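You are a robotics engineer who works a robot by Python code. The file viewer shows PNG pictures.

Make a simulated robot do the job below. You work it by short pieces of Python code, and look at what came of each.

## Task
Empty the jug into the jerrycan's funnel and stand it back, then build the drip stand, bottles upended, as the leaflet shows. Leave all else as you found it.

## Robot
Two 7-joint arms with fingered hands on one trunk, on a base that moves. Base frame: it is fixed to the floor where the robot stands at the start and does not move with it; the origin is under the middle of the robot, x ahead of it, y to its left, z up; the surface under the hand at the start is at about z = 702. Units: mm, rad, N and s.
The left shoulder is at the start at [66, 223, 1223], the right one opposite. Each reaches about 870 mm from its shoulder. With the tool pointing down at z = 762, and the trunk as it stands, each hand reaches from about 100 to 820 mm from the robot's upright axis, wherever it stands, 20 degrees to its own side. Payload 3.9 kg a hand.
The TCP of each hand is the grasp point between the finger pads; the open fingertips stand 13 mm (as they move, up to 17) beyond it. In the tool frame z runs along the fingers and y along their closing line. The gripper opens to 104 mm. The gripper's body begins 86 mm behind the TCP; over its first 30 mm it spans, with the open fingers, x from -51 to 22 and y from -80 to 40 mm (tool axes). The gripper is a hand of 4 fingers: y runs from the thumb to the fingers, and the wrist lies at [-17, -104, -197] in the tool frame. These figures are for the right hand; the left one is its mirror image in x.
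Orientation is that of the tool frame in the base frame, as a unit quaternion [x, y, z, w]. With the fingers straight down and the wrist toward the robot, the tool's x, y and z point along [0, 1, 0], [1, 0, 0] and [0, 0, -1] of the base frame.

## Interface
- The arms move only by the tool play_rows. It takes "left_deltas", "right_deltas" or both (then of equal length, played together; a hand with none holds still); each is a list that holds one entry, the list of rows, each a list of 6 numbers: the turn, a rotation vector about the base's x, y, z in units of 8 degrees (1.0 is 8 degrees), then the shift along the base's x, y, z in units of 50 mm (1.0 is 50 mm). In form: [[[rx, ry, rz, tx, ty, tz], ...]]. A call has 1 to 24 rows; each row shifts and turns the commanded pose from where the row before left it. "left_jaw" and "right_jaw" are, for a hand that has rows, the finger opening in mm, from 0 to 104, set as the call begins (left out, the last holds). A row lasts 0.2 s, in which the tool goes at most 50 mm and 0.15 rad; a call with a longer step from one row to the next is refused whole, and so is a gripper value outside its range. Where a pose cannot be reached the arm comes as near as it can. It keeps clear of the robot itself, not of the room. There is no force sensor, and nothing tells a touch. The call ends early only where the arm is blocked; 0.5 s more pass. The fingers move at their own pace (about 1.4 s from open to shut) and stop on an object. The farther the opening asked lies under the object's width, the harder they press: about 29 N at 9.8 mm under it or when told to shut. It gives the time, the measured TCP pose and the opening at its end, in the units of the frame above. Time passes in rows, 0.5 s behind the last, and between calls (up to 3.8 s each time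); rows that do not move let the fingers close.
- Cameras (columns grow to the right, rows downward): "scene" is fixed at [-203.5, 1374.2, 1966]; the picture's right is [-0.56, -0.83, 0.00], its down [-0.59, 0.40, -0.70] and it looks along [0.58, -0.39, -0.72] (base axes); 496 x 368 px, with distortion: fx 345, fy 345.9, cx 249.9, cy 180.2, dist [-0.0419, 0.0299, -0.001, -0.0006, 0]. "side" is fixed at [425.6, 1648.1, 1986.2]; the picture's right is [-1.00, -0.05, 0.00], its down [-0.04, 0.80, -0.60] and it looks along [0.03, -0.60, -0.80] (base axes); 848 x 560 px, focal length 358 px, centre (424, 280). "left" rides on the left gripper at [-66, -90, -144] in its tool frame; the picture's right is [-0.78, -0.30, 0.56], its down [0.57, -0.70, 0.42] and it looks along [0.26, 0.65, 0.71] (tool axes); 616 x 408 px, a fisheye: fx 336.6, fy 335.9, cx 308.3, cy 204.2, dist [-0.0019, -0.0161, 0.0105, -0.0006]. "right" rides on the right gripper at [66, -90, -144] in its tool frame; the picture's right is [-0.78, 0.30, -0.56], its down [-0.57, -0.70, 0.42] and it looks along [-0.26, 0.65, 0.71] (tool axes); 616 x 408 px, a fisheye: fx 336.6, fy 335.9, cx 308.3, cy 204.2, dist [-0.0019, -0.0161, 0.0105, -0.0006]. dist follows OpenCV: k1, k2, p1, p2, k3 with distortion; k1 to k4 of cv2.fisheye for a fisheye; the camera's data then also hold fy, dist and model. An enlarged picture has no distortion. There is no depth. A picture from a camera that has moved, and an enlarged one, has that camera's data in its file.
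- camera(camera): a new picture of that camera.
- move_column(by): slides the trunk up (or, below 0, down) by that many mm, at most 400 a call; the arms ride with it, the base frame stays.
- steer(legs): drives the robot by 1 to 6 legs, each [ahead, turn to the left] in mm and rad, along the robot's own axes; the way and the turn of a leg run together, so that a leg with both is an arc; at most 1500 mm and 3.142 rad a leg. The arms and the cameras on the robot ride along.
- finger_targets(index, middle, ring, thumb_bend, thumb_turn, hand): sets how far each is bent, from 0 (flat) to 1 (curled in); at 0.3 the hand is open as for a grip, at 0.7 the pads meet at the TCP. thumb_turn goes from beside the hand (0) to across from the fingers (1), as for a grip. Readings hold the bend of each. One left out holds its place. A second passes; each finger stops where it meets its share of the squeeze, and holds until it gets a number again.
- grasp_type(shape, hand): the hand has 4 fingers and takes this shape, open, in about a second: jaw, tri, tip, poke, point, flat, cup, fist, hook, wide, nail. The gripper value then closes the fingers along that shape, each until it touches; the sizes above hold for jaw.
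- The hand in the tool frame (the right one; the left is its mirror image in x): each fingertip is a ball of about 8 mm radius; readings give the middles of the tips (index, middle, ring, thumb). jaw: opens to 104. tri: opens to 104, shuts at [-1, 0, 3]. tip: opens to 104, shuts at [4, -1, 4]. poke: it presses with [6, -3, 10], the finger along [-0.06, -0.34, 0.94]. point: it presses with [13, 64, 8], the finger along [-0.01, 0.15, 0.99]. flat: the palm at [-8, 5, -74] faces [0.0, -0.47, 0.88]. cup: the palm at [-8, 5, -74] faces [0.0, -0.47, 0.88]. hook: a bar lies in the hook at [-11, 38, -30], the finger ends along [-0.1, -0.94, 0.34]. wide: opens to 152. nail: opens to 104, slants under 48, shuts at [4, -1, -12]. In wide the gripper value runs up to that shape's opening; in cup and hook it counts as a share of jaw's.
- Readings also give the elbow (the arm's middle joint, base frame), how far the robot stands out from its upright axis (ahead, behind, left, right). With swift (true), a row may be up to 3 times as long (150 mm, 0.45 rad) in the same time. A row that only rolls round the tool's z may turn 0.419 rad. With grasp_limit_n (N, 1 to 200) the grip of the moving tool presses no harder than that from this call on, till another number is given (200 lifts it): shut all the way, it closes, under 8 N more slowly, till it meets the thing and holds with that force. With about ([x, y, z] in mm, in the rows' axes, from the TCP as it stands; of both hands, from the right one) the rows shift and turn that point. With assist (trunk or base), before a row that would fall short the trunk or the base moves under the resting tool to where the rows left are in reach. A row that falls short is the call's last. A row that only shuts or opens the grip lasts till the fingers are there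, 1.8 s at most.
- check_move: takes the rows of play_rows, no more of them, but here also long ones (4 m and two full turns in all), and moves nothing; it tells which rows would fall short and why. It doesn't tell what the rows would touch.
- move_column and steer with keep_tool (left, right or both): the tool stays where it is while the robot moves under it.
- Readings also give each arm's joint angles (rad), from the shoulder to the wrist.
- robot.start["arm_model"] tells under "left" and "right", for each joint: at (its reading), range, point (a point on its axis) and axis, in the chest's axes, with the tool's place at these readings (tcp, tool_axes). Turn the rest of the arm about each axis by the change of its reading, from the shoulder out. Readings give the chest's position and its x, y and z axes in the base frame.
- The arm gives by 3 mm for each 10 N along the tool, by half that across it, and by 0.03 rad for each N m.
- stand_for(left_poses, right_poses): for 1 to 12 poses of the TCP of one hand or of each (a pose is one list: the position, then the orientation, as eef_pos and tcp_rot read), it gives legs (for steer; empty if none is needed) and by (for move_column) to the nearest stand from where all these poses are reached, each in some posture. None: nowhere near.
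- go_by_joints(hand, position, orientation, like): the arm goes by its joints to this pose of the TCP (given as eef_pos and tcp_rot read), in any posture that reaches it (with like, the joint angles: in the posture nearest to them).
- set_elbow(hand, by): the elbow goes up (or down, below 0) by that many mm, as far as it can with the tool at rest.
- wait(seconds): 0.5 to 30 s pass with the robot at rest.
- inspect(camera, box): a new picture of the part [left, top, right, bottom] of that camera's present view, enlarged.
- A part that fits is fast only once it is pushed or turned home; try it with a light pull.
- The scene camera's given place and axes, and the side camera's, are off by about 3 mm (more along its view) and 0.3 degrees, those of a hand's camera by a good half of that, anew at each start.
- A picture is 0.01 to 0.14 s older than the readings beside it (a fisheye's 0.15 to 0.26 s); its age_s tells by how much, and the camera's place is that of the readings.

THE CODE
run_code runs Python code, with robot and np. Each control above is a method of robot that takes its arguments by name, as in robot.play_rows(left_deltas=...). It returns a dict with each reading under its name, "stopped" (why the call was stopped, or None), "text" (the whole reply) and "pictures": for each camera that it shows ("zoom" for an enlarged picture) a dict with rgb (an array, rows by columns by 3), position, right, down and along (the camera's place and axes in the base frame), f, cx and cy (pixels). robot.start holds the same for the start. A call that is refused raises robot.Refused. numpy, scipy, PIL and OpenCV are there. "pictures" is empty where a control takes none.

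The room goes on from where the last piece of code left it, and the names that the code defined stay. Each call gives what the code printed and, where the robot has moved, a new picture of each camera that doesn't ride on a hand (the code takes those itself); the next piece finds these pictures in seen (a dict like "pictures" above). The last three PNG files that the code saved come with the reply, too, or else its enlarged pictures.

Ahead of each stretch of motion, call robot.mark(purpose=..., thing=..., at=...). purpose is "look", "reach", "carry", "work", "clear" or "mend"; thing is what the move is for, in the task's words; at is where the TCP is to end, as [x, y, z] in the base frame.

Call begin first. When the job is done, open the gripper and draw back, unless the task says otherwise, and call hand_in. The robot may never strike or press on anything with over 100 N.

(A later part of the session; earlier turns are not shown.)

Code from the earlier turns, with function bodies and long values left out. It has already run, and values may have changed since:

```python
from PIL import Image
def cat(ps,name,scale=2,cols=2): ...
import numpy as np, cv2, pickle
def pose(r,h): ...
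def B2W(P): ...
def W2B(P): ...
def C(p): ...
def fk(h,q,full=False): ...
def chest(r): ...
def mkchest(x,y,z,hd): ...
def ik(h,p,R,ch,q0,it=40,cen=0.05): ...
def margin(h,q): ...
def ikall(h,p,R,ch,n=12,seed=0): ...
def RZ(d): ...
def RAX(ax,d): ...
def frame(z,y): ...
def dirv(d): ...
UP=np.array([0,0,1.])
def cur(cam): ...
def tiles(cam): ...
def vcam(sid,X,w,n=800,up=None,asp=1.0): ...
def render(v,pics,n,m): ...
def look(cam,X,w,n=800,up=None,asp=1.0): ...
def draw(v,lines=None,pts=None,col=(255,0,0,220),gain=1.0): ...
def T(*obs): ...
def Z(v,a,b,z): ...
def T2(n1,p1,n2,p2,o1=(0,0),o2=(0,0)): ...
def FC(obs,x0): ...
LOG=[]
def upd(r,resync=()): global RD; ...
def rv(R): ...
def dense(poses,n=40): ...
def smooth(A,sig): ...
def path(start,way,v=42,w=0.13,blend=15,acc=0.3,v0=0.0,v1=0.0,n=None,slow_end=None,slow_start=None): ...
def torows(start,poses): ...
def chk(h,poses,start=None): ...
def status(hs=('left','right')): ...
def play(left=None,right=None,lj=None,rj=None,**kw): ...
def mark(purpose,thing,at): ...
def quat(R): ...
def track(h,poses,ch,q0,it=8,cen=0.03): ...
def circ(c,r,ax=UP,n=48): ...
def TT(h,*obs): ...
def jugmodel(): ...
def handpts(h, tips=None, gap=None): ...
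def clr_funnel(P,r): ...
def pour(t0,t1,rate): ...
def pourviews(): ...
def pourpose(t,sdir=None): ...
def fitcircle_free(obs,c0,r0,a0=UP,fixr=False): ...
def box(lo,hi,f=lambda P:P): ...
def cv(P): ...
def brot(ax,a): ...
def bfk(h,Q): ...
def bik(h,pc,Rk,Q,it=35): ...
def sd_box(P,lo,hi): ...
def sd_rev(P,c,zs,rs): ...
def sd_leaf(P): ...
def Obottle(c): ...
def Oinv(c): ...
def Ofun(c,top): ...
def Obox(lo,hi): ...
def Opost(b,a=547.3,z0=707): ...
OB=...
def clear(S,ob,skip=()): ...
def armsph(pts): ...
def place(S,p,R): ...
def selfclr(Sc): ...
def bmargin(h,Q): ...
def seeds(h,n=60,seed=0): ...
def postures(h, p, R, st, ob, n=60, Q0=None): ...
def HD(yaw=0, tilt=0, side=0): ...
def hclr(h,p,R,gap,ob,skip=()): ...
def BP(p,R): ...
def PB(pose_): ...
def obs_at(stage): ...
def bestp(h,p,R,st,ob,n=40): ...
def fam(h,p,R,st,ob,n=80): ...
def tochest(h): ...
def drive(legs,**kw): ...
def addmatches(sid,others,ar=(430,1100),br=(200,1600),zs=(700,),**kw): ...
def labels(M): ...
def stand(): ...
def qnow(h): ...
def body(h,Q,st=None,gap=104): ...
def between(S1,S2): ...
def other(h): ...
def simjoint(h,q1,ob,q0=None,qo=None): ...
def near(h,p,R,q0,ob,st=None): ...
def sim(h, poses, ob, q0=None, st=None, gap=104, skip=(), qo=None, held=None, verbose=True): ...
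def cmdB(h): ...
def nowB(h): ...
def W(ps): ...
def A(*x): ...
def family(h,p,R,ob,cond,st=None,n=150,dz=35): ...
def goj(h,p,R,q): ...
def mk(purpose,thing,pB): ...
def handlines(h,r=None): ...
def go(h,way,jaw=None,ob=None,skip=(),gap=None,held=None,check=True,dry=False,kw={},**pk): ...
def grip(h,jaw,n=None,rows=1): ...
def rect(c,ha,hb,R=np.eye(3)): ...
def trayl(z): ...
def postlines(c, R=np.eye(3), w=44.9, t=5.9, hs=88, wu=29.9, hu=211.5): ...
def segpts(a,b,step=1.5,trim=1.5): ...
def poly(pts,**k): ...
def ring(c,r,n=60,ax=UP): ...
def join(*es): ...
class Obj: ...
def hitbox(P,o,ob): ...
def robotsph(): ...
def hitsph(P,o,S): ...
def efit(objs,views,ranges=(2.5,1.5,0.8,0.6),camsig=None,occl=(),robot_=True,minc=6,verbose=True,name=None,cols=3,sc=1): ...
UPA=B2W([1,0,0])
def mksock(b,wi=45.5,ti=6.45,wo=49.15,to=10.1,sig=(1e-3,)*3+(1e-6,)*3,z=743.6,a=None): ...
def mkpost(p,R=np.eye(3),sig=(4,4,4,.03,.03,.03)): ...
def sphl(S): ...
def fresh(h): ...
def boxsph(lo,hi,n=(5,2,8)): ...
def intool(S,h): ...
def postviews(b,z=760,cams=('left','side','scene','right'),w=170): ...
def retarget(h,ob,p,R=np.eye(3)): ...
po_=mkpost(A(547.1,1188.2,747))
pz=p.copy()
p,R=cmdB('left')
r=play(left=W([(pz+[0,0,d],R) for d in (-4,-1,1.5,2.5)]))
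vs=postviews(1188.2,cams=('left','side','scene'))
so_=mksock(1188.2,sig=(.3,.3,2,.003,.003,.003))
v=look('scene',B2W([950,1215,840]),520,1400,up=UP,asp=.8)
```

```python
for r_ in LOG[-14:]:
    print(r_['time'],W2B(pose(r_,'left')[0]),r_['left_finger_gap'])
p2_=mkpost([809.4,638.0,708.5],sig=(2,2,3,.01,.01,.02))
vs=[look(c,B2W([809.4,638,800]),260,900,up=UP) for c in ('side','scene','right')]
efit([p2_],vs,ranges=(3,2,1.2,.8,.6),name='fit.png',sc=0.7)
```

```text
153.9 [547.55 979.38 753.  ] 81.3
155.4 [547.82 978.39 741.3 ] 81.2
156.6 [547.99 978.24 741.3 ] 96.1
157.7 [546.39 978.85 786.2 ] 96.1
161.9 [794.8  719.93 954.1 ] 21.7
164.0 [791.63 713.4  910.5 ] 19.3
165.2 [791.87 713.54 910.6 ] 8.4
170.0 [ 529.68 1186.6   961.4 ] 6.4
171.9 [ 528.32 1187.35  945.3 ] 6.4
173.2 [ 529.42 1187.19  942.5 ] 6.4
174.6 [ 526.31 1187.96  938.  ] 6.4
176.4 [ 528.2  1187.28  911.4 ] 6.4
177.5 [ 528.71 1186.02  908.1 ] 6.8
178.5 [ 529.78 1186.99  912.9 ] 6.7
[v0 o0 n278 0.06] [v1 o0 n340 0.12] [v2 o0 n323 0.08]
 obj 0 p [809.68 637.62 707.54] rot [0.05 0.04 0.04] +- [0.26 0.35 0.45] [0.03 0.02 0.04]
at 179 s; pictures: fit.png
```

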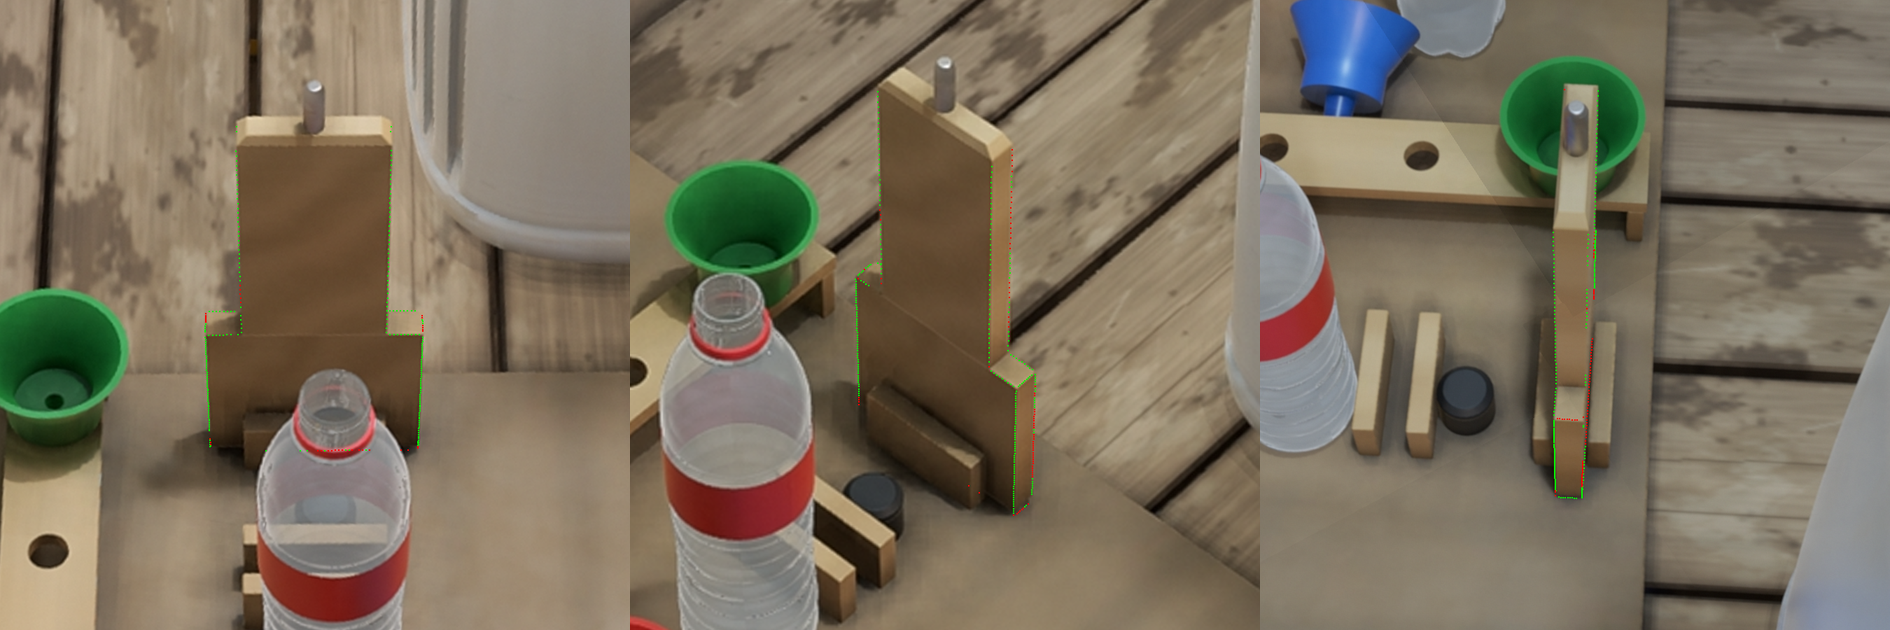

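```python
p,R=cmdB('left')
r=play(left=W([(pz+[0,0,d],R) for d in (-1,-5,-9,-13,-15,-15)]))
status(('left',));print(r['left_fingertips'])
vs=postviews(1188.2,cams=('left','side','scene'))
so_=mksock(1188.2,sig=(.3,.3,2,.003,.003,.003))
efit([po_,so_],vs,ranges=(4,3,2,1.2,.8,.6),name='fit.png',sc=0.8)
```

```text
left B [ 530.43 1186.73  907.4 ] err [ 3.08 -0.67 11.18] [ 0.1  -0.72  0.02] gap 6.8 q [ 1.3   1.9  -1.77  2.4   2.2  -0.64 -1.46] elb [ 275.18 1420.56 1318.8 ]
t 179.8 chest [ 178.26  918.   1228.5 ] base [-48.5, 938.9, 0.261]
[[-8.3, 9.9, 3.2], [11.1, 10.6, 2.6], [28.7, 9.7, -0.2], [0.1, -12.3, 2.4]]
[v0 o0 n240 0.11] [v0 o1 n149 0.50] [v1 o0 n196 0.07] [v1 o1 n140 0.23] [v2 o0 n159 0.17] [v2 o1 n95 0.06]
 obj 0 p [ 547.14 1188.18  707.21] rot [0.23 0.06 0.62] +- [0.18 0.19 0.44] [0.03 0.03 0.06]
 obj 1 p [ 547.12 1188.4   743.25] rot [ 0.02 -0.04  0.06] +- [0.17 0.17 0.49] [0.17 0.15 0.07]
at 180 s; pictures: scene, side, fit.png
```

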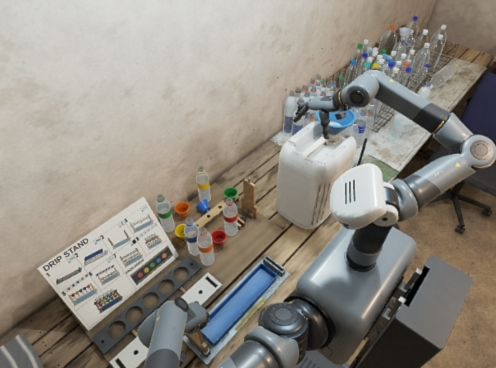

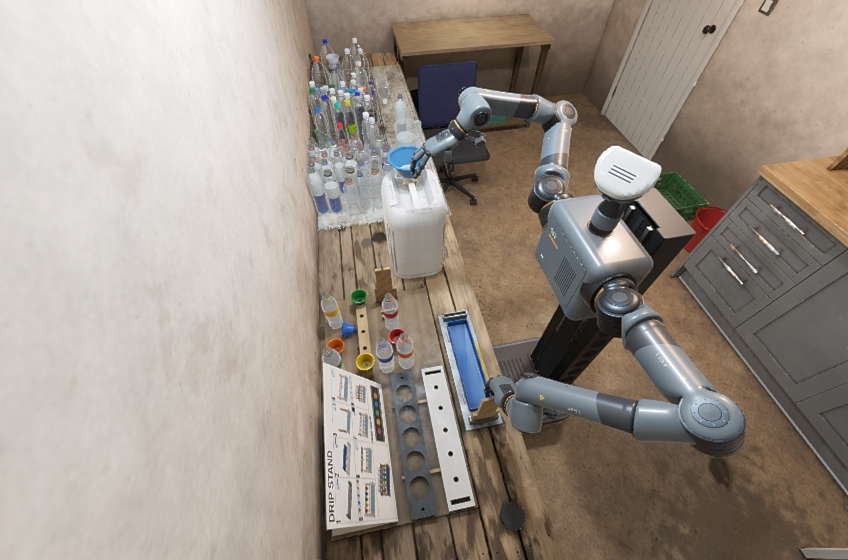

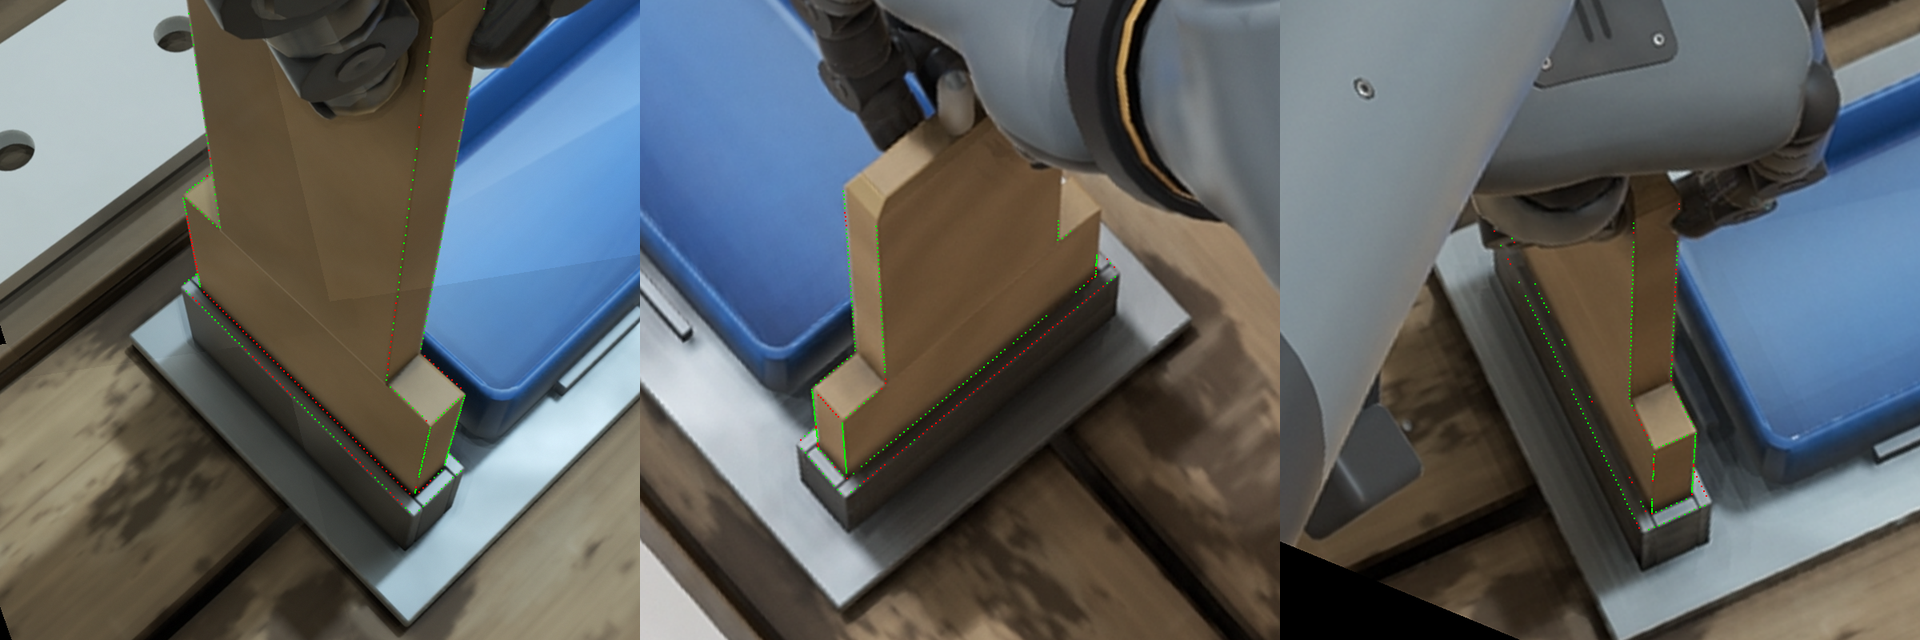

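```python
p,R=cmdB('left')
r=play(left=W([(pz+[0,0,d],R) for d in (-10,-5,-1,1.5,2.5)]))
status(('left',));print(r['left_fingertips'])
vs=postviews(1188.2,cams=('left','side','scene'))
so_=mksock(1188.2,sig=(.3,.3,2,.003,.003,.003))
efit([po_,so_],vs,ranges=(4,3,2,1.2,.8,.6),name='fit.png',sc=0.8)
```

```text
left B [ 527.89 1187.67  914.3 ] err [0.53 0.27 0.58] [-0.05 -0.11  0.11] gap 6.2 q [ 1.3   1.92 -1.76  2.4   2.21 -0.66 -1.45] elb [ 275.57 1420.05 1319.2 ]
t 181.0 chest [ 180.18  918.66 1228.7 ] base [-48.5, 938.9, 0.261]
[[-8.3, 9.9, 3.2], [10.5, 9.9, 4.0], [28.7, 9.7, -0.2], [0.1, -12.3, 2.4]]
[v0 o0 n243 0.12] [v0 o1 n144 0.07] [v1 o0 n210 0.08] [v1 o1 n151 0.16] [v2 o0 n167 0.16] [v2 o1 n121 0.12]
 obj 0 p [ 546.59 1187.97  711.9 ] rot [-0.09  0.11  0.37] +- [0.18 0.19 0.45] [0.03 0.03 0.06]
 obj 1 p [ 547.17 1188.27  742.83] rot [0.01 0.04 0.14] +- [0.17 0.18 0.53] [0.17 0.16 0.06]
at 181 s; pictures: scene, side, fit.png
```

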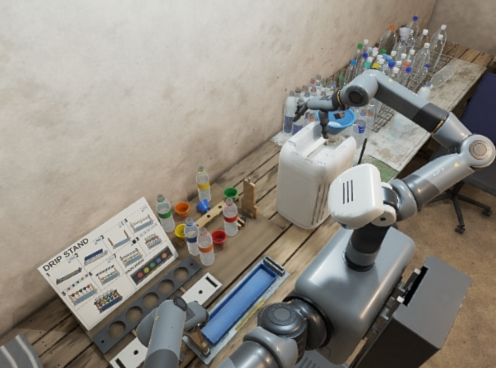

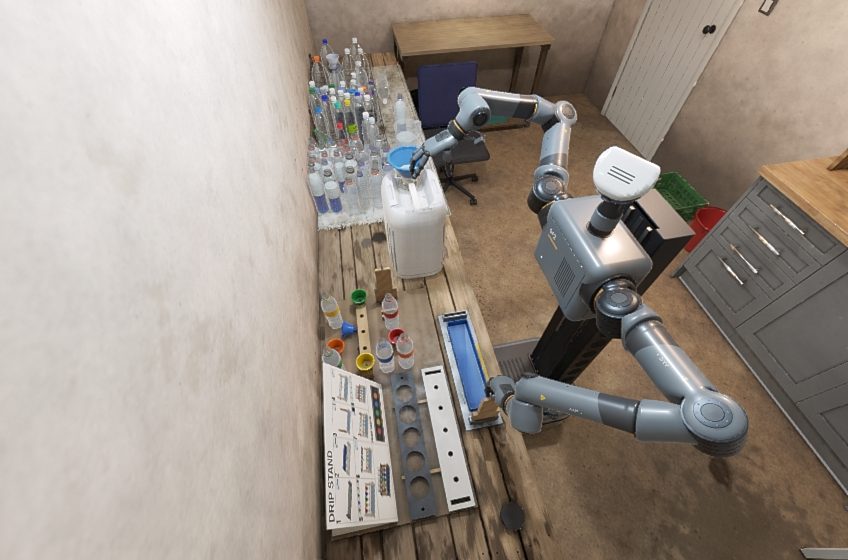

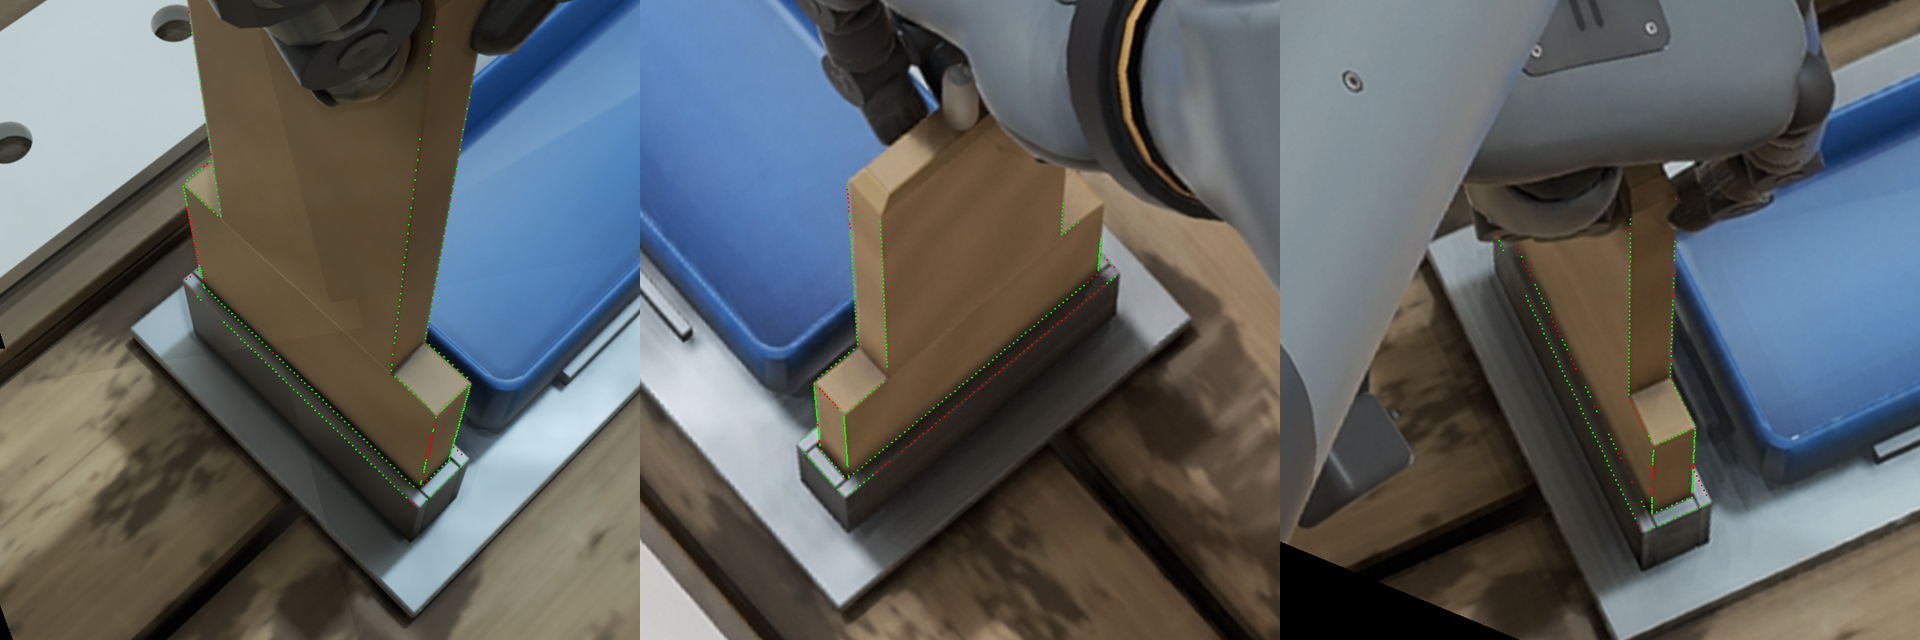

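```python
OB['post1']=Opost(1188.2)
print(list(OB.keys()))
P2=np.array([809.55,637.8,708.0])
p,R=cmdB('left');print(p,np.degrees(rv(R@HD(-90,6).T)))
for tilt in (15,20,25,30,35):
    Rg=HD(-90,tilt);g=P2+[-10,0,195]
    ps=path((pz-[0,0,3],R),[(pz+[0,0,75],R),(np.array([600,1050,1010.]),HD(-90,10)),(np.array([770,700,1010.]),Rg),(g+[0,0,60],Rg),(g,Rg)],blend=40)
    Q=sim('left',ps,OB,gap=26,skip=('post1','post2'))
    s=np.array([547.4,778.7,708])+g-P2
    ps2=path((g,Rg),[(g+[0,0,45],Rg),(np.array([690,660,g[2]+50]),Rg),(s+[0,0,50],Rg),(s,Rg)],blend=30)
    sim('left',ps2,OB,q0=Q[-1],gap=8,skip=('post2',))
```

```text
['table', 'wall', 'jer', 'jfun', 'leaf', 'rack', 'sockL', 'sockR', 'post2', 'tray', 'shelf', 'plate', 'f_blue', 'b_red', 'b_yellow', 'b_green', 'b_blue', 'b_orange', 'f_red', 'f_yellow', 'f_green', 'f_orange', 'post1']
[ 527.35 1187.39  913.72] [-0.86 -0.69 -3.07]
left n=21 err 13.0 margin 0.03(q4@3) arm 129 b_red@20 hand 42 jer@19 other 180 self 169 qend [ 1.44 -0.26 -1.27  0.49  1.59 -0.73 -0.79]
left n=12 err 6.9 margin 0.11(q2@0) arm 138 b_red@0 hand 45 jer@1 other 169 self 102 qend [ 1.17  0.59 -1.62  2.18  0.55 -0.85  0.45]
left n=21 err 4.8 margin 0.03(q4@3) arm 131 b_red@20 hand 38 jer@20 other 176 self 174 qend [ 1.54 -0.25 -1.57  0.51  1.84 -0.59 -0.76]
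left n=12 err 0.0 margin 0.20(q2@0) arm 139 b_red@0 hand 44 jer@0 other 170 self 93 qend [ 1.56  0.55 -1.95  2.17  0.3  -0.68  0.95]
left n=21 err 4.8 margin 0.03(q4@3) arm 131 b_red@20 hand 38 jer@20 other 174 self 188 qend [ 1.6  -0.14 -1.77  0.77  1.71 -0.41 -0.46]
left n=12 err 0.0 margin 0.28(q2@0) arm 138 b_red@0 hand 44 jer@0 other 171 self 84 qend [ 1.54  0.53 -1.96  2.18  0.2  -0.78  0.96]
left n=21 err 4.8 margin 0.03(q4@3) arm 131 b_red@20 hand 37 jer@20 other 175 self 191 qend [ 1.65 -0.1  -1.94  0.9   1.43 -0.27 -0.07]
left n=12 err 0.0 margin 0.28(q4@9) arm 138 b_red@0 hand 44 jer@0 other 173 self 78 qend [ 1.48  0.52 -1.95  2.19  0.12 -0.88  0.92]
left n=21 err 4.8 margin 0.03(q4@3) arm 131 b_red@20 hand 37 jer@20 other 177 self 194 qend [ 1.59 -0.06 -1.92  0.95  0.97 -0.28  0.25]
left n=12 err 0.0 margin 0.28(q4@9) arm 138 b_red@0 hand 43 jer@0 other 170 self 76 qend [ 1.38  0.5  -1.92  2.19  0.04 -0.98  0.84]
at 181 s; pictures: none, as the robot has not moved
```

```python
for tilt in (20,23):
    Rg=HD(-90,tilt);g=P2+[-10,0,197]
    way=[(pz+[3,0,22],R),(pz+[55,0,62],HD(-90,8)),(np.array([650,1050,1005.]),HD(-90,12)),(np.array([775,700,1005.]),Rg),(g+[-2,0,85],Rg),(g+[0,0,52],Rg)]
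    ps=path((pz-[0,0,3],R),way,blend=25)
    Q=sim('left',ps,OB,gap=28,skip=('post2',))
    print(np.abs(np.diff(Q,axis=0)).max(0),np.abs(Q[:,5]).min())
    print([hclr('left',p_,R_,28,{'p':OB['post1']})[0] for p_,R_ in ps[:8]])
    s=np.array([547.4,778.7,708])+g-P2
    ps2=path((g,Rg),[(g+[0,0,50],Rg),(np.array([700,665,g[2]+60]),Rg),(s+[0,0,62],Rg),(s,Rg)],blend=30)
    Q=sim('left',ps2,OB,q0=Q[-1],gap=8,skip=('post2',))
    print(np.abs(np.diff(Q,axis=0)).max(0),np.abs(Q[:,5]).min())
```

```text
left n=20 err 0.0 margin 0.11(q4@1) arm 149 post1@0 hand 7 post1@0 other 162 self 195 qend [ 1.6  -0.09 -1.5   0.77  1.68 -0.63 -0.56]
[0.05 0.17 0.04 0.23 0.12 0.05 0.15] 0.5266371465347525
[7, 9, 12, 39, 67, 100, 137, 173]
left n=13 err 0.0 margin 0.20(q2@0) arm 140 b_red@0 hand 44 jer@0 other 167 self 90 qend [ 1.44  0.58 -1.85  2.19  0.36 -0.75  0.79]
[0.08 0.13 0.11 0.29 0.21 0.08 0.31] 0.44533385863265623
left n=20 err 0.0 margin 0.11(q4@1) arm 149 post1@0 hand 7 post1@0 other 160 self 199 qend [ 1.61 -0.05 -1.56  0.87  1.58 -0.57 -0.44]
[0.05 0.16 0.04 0.22 0.13 0.05 0.16] 0.5154682093778185
[7, 9, 12, 39, 67, 100, 137, 173]
left n=13 err 0.0 margin 0.26(q4@9) arm 140 b_red@0 hand 44 jer@0 other 167 self 85 qend [ 1.4   0.57 -1.85  2.19  0.29 -0.81  0.78]
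[0.07 0.12 0.08 0.26 0.22 0.07 0.31] 0.4645312277468944
at 181 s; pictures: none, as the robot has not moved
```

```python
mk('work','post into its socket',pz-[0,0,5])
r=play(left=W([(pz+[0,0,d],R) for d in (0,-3,-5)]))
mk('clear','post',pz+[55,0,62])
r=grip('left',28)
Rg=HD(-90,23);g=P2+[-10,0,197]
mk('reach','second post',g)
way=[(pz+[3,0,22],R),(pz+[55,0,62],HD(-90,8)),(np.array([650,1050,1005.]),HD(-90,12)),(np.array([775,700,1005.]),Rg),(g+[-2,0,80],Rg),(g+[0,0,38],Rg)]
r=go('left',way,ob=OB,gap=28,skip=('post2',),blend=25,slow_start=(25,15),slow_end=(25,15))
status(('left',));print(r['left_fingertips'])
p1_=mkpost([547.1,1188.2,707.6],sig=(2,2,3,.03,.03,.03))
vs=postviews(1188.2,z=810,cams=('side','scene'),w=300)
efit([p1_,mksock(1188.2)],vs,ranges=(3,2,1.2,.8,.6),name='fit.png',sc=0.8)
vs=[look(c,B2W([809.5,638,920]),160,640,up=UP) for c in ('left','side','right')]
cat([draw(v,handlines('left')+postlines(P2)) for v in vs],'g.png',1,3)
```

```text
left gap 26.1 tips [[-8.6, 21.6, 4.1], [10.8, 21.9, 4.0], [30.8, 22.0, -0.5], [1.5, -23.5, 1.3]] bend [0.59, 0.59, 0.59, 0.6, 1.0]
left n=22 err 0.0 margin 0.11(q4@1) arm 147 post1@0 hand 7 post1@0 other 162 self 197 qend [ 1.58 -0.07 -1.57  0.84  1.58 -0.56 -0.46]
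left B [799.   637.69 942.3 ] err [-0.55 -0.11 -0.7 ] [ 0.09 -0.02  0.01] gap 28.6 q [ 1.59 -0.07 -1.59  0.83  1.6  -0.55 -0.46] elb [ 527.33 1011.61 1216.2 ]
t 188.2 chest [ 180.33  918.42 1228.9 ] base [-48.5, 938.9, 0.261]
[[-9.1, 21.4, 5.2], [10.8, 21.9, 4.0], [30.8, 22.0, -0.5], [1.5, -23.5, 1.3]]
[v0 o0 n263 0.06] [v0 o1 n145 0.30] [v1 o0 n253 0.09] [v1 o1 n147 0.35]
 obj 0 p [ 547.05 1188.89  707.94] rot [0.05 0.03 0.03] +- [0.1  0.08 0.31] [0.03 0.03 0.03]
at 188 s; pictures: scene, side, fit.png, g.png
```

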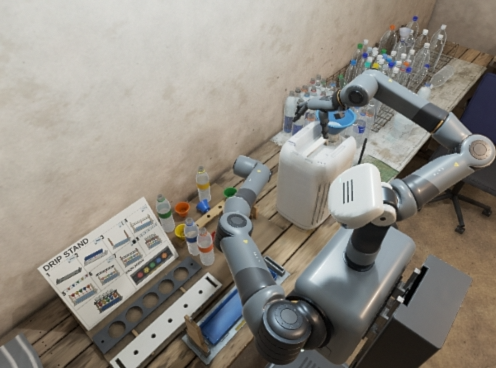

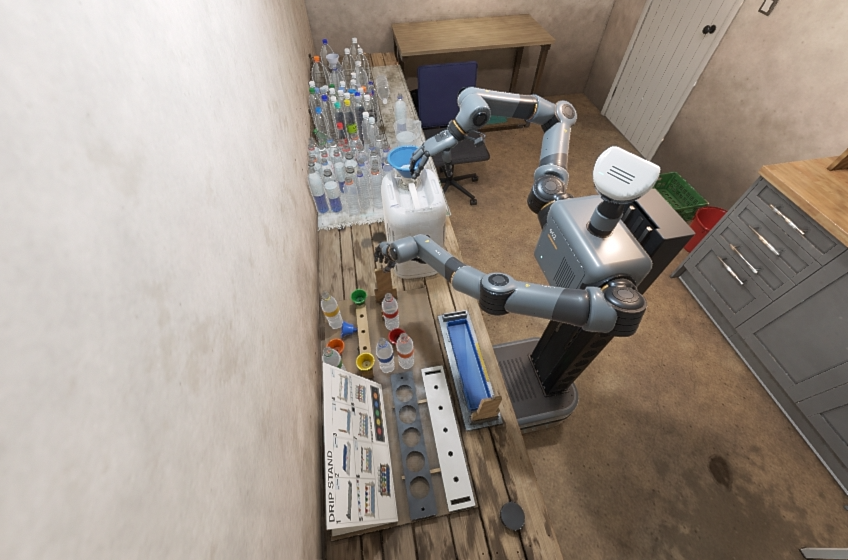

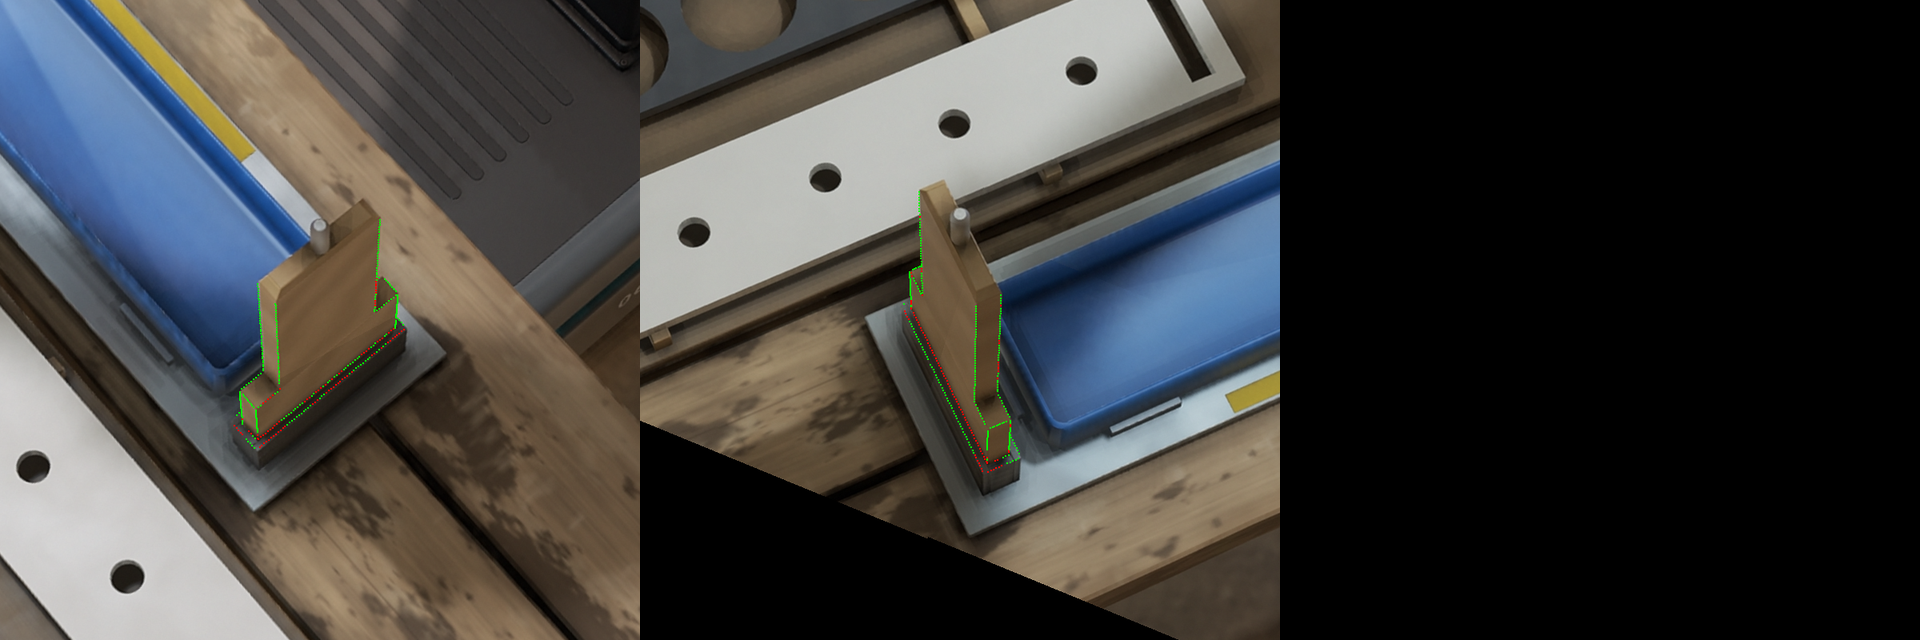

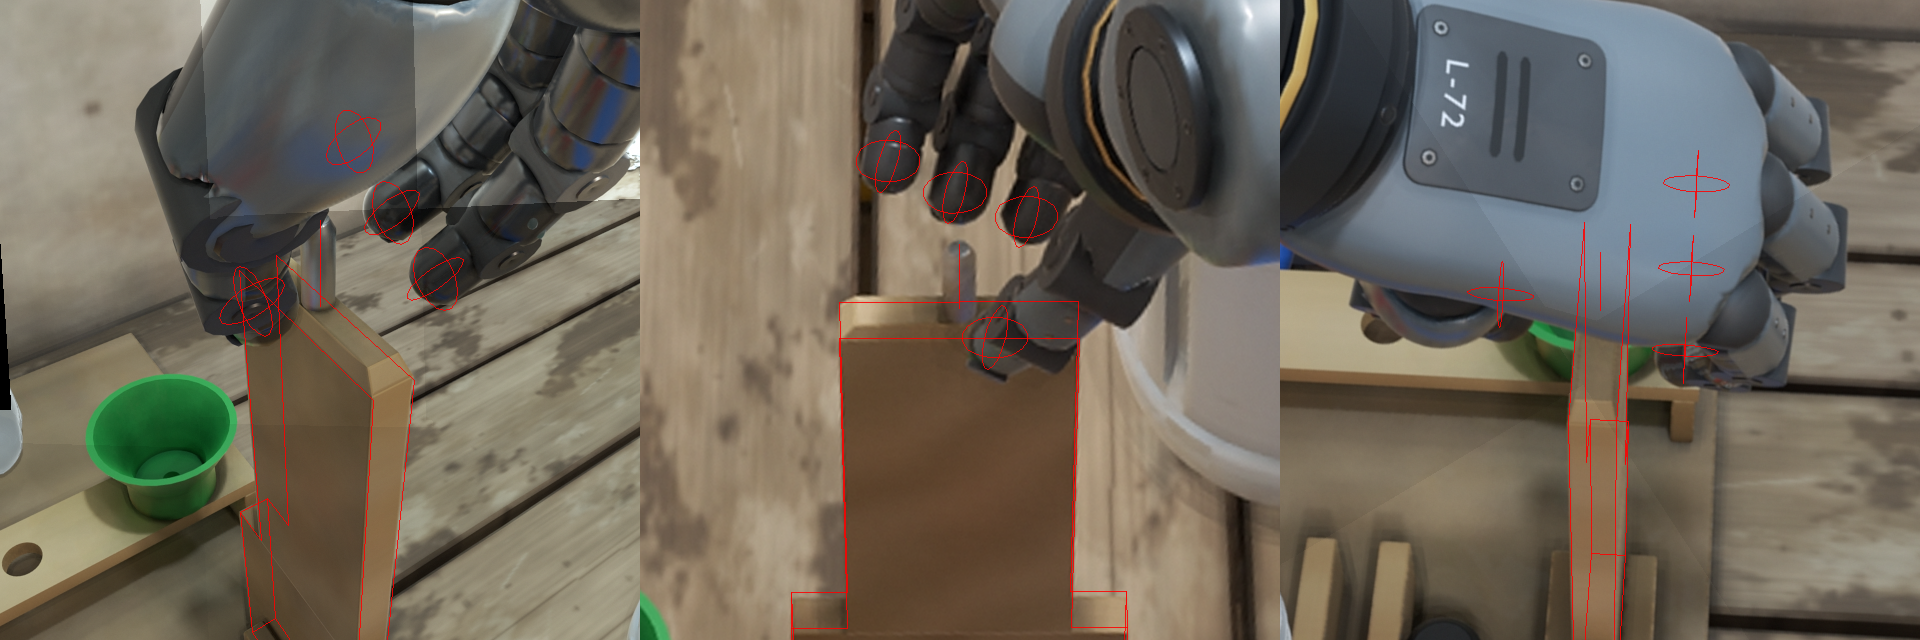

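```python
g=np.array([799.6,636.9,906.5])
r=go('left',[(g,Rg)],jaw=22,v=16,blend=0)
r=grip('left',0,200)
status(('left',))
p2_=mkpost(P2,sig=(3,3,2,.03,.03,.05))
vs=[look(c,B2W([809.4,638,810]),260,900,up=UP) for c in ('left','side','scene','right')]
efit([p2_],vs,ranges=(3,2,1.2,.8,.6),name='fit.png',sc=0.55,cols=4)
```

```text
left gap 7.4 tips [[-8.2, 9.3, 2.7], [10.8, 10.2, 4.3], [30.0, 8.9, 0.9], [0.0, -13.5, 3.3]] bend [0.69, 0.69, 0.68, 0.67, 1.0]
left B [799.53 637.76 906.5 ] err [-0.07  0.86  0.  ] [ 0.09 -0.02  0.01] gap 7.4 q [ 1.52 -0.16 -1.58  0.7   1.6  -0.53 -0.55] elb [ 513.81  998.28 1188.  ]
t 190.7 chest [ 180.62  918.34 1228.8 ] base [-48.5, 938.9, 0.261]
[v0 o0 n351 0.12] [v1 o0 n291 0.08] [v3 o0 n281 0.09]
 obj 0 p [809.87 637.73 709.23] rot [-0.57  0.06  0.87] +- [0.29 0.38 0.43] [0.05 0.02 0.07]
at 191 s; pictures: scene, side, fit.png
```

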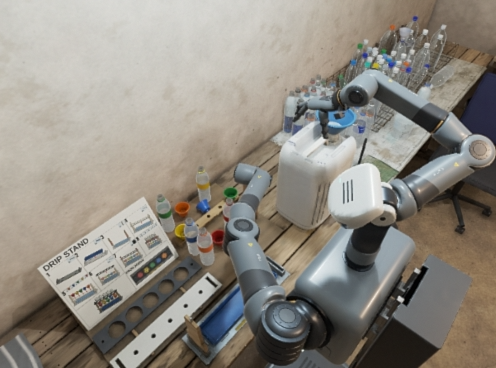

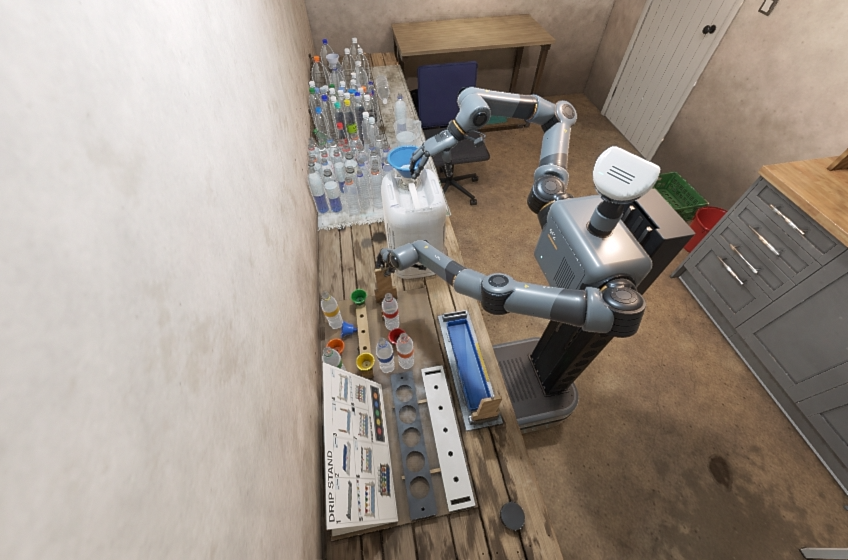

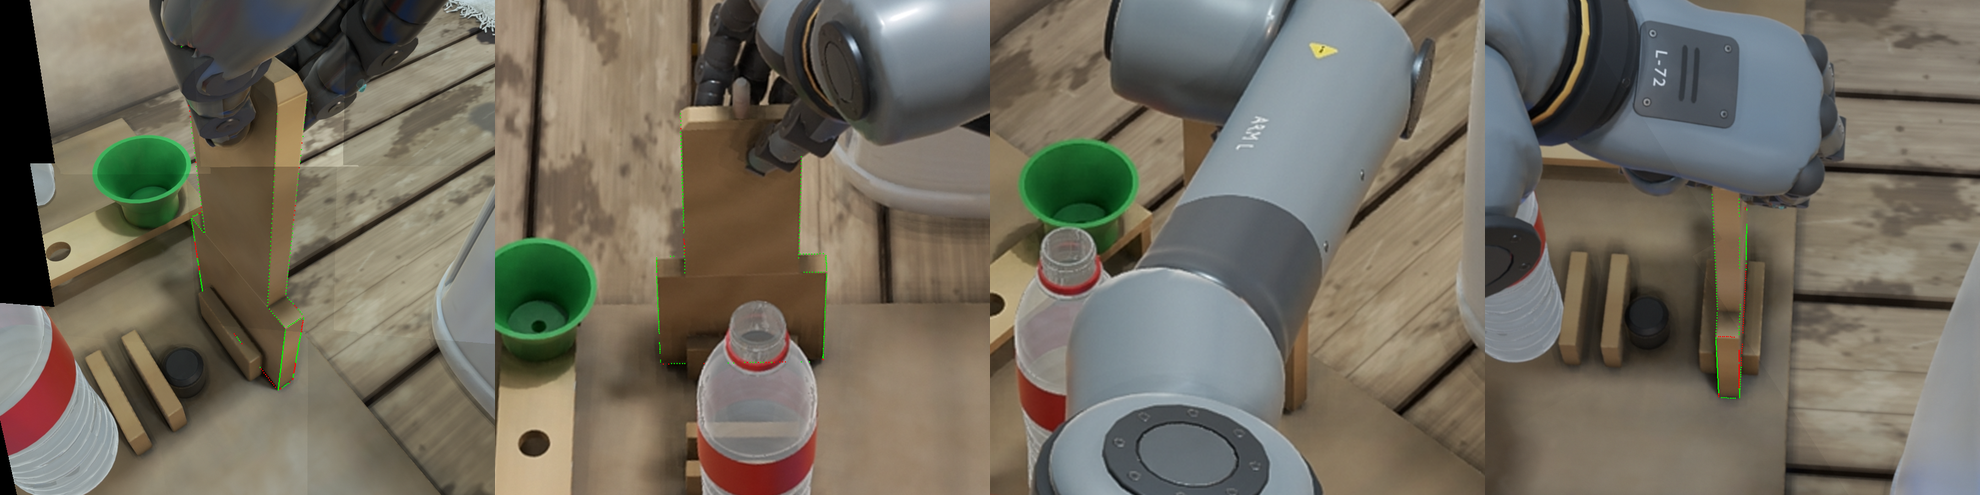

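```python
pc,Rc0=cmdB('left')
tg=retarget('left',p2_,[547.4,778.7,756],RZ(0.05))
mk('carry','second post',tg[0]-[0,0,48])
r=go('left',[(pc+[0,0,48],Rc0),(np.array([700,665,pc[2]+66]),Rc0),(tg[0]+[8,-4,20],tg[1]),tg],ob=OB,gap=8,skip=('post2',),blend=22,v=36,slow_start=(28,14),slow_end=(12,10))
status(('left',))
OB.pop('post2')
po_=mkpost([547.4,778.7,756],RZ(0.05),sig=(6,6,4,.05,.05,.05))
vs=postviews(778.7,z=775,w=200)
efit([po_,mksock(778.7)],vs,ranges=(6,4,3,2,1.2,.8,.6),name='fit.png',sc=0.6,cols=4)
```

```text
left n=15 err 0.0 margin 0.23(q4@14) arm 140 b_red@0 hand 43 jer@0 other 163 self 83 qend [ 1.52  0.61 -1.78  2.28  0.46 -0.83  0.74]
left B [536.44 775.35 952.4 ] err [-0.47 -0.7  -0.85] [-0.26  0.15 -0.18] gap 0.0 q [ 1.52  0.61 -1.77  2.28  0.47 -0.82  0.74] elb [ 548.52 1206.86 1243.5 ]
t 194.2 chest [ 180.25  919.36 1225.9 ] base [-48.5, 938.9, 0.261]
[v0 o0 n57 0.16] [v0 o1 n90 0.03] [v1 o0 n109 0.20] [v1 o1 n153 0.05] [v2 o0 n60 0.19] [v2 o1 n92 0.09] [v3 o0 n117 0.05] [v3 o1 n150 0.11]
 obj 0 p [545.44 781.98 748.46] rot [2.28 0.69 0.2 ] +- [0.07 0.04 0.1 ] [0.08 0.05 0.07]
at 194 s; pictures: scene, side, fit.png
```

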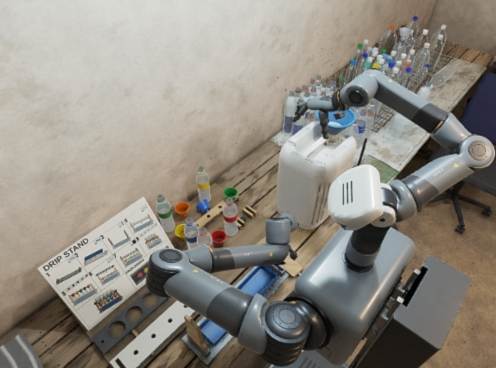

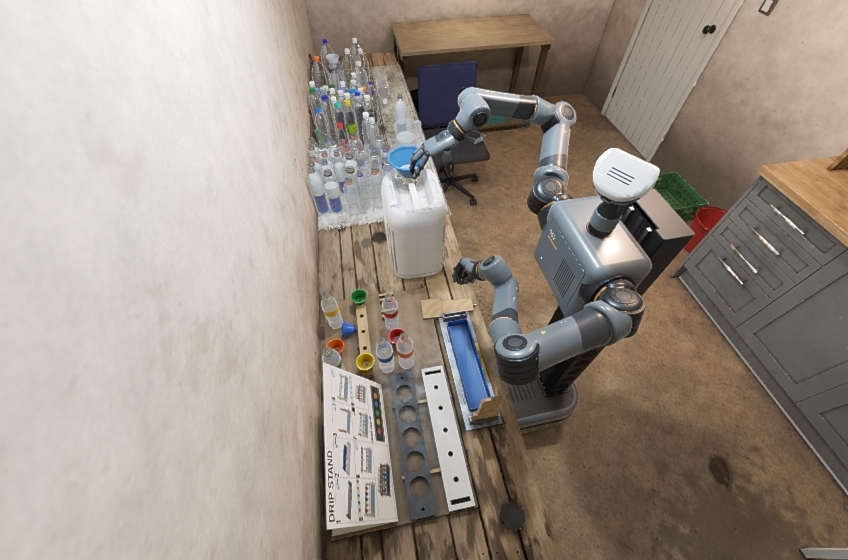

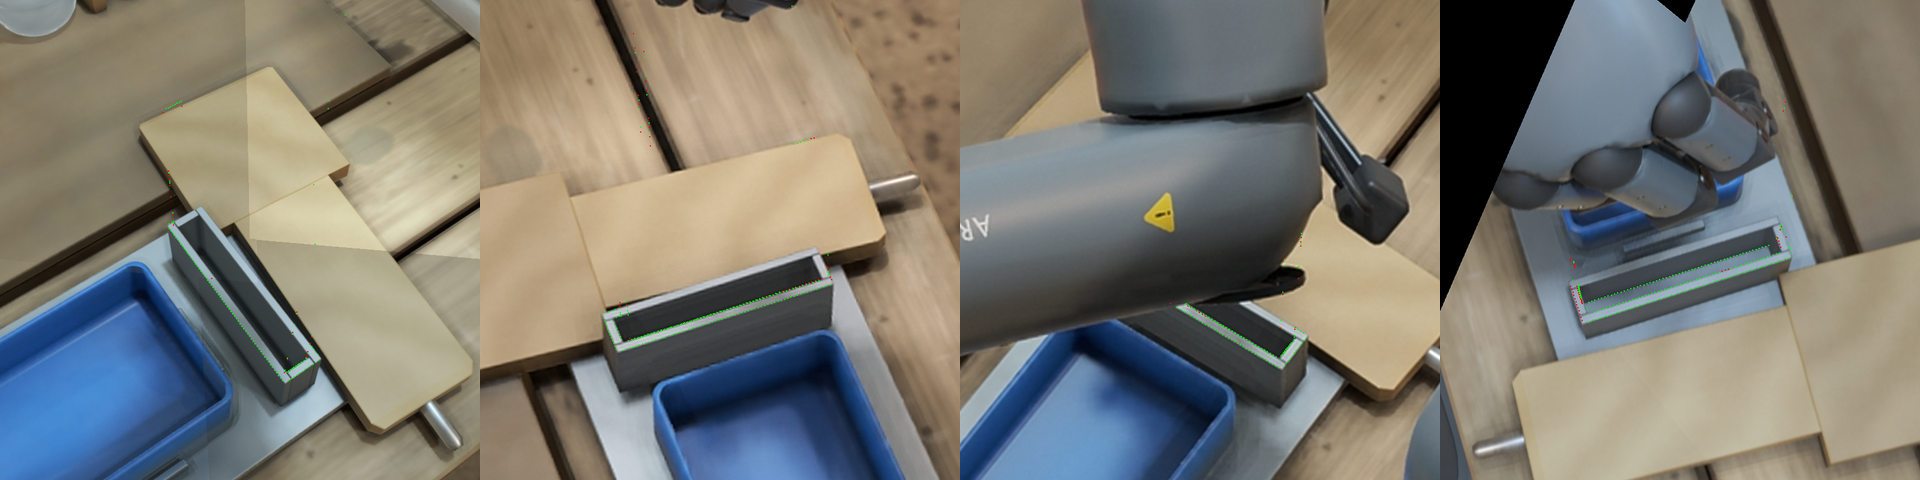

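```python
print(r['text'][:1500])
vs=[look(c,B2W([640,730,710]),460,900,up=UPA) for c in ('left','side','right')]
cat(vs,'a.png',0.7,3)
vs=[look(c,B2W([850,780,730]),520,950,up=UP) for c in ('left','side','scene','right')]
cat(vs,'b.png',1,2)
```

```text
time: 194.2
left_eef_pos: [333.7, 881.8, 952.4]
left_tcp_rot: [0.974, 0.11, 0.197, -0.025]
left_finger_gap: 0.0
left_shape: jaw
left_bend: [0.7, 0.71, 0.71, 0.7, 1.0]
left_fingertips: [[-7.2, 5.9, 4.4], [10.6, 3.8, 4.1], [30.1, 4.8, -0.5], [1.1, 0.1, 1.2]]
left_joint angles: [1.524, 0.611, -1.773, 2.278, 0.468, -0.822, 0.737]
left_elbow: [241.4, 1303.5, 1243.5]
right_eef_pos: [457.6, 686.0, 1265.3]
right_tcp_rot: [0.607, 0.792, 0.057, 0.041]
right_finger_gap: 103.8
right_shape: jaw
right_bend: [0.3, 0.3, 0.3, 0.3, 0.98]
right_fingertips: [[11.8, 59.2, 3.6], [-11.9, 59.3, 4.1], [-34.4, 59.8, 0.4], [-0.5, -59.7, 1.2]]
right_joint angles: [1.477, 2.393, -1.124, 2.077, -1.122, 1.059, -3.016]
right_elbow: [49.3, 480.4, 1343.4]
left joints allow a turn about the tool's z of: [0.524, -1.222]
trunk travel left (down, up): [-681.0, 259.0]
robot x, y, heading: [-48.5, 938.9, 0.261]
stands out: [496.0, 235.0, 356.0, 535.0]
chest position: [-46.7, 935.7, 1225.9]
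chest axes: [[0.9663, 0.2575, -0.0001], [-0.2575, 0.9663, 0.0001], [0.0001, 0.0, 1.0]]
at 194 s; pictures: a.png, b.png
```

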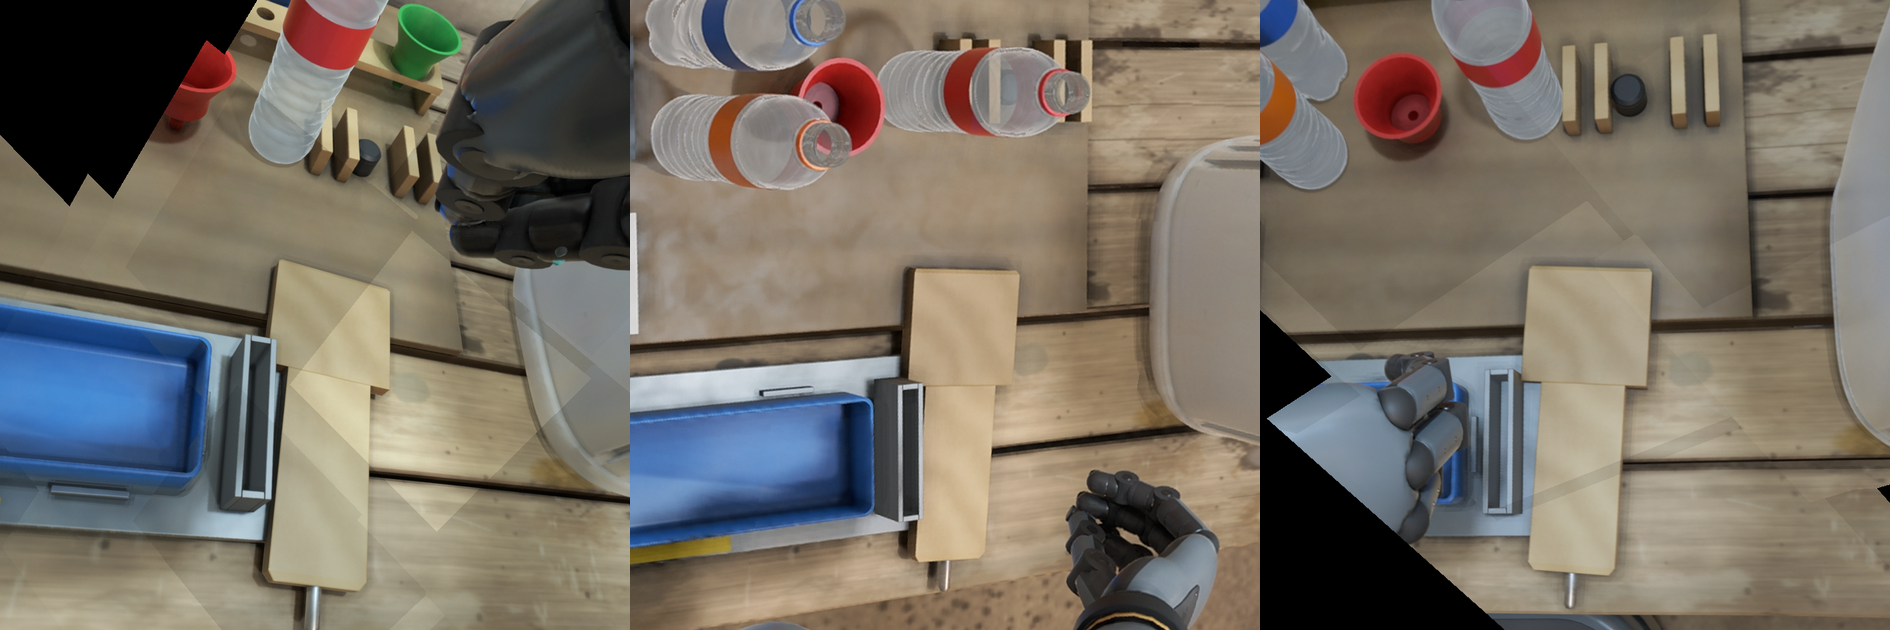

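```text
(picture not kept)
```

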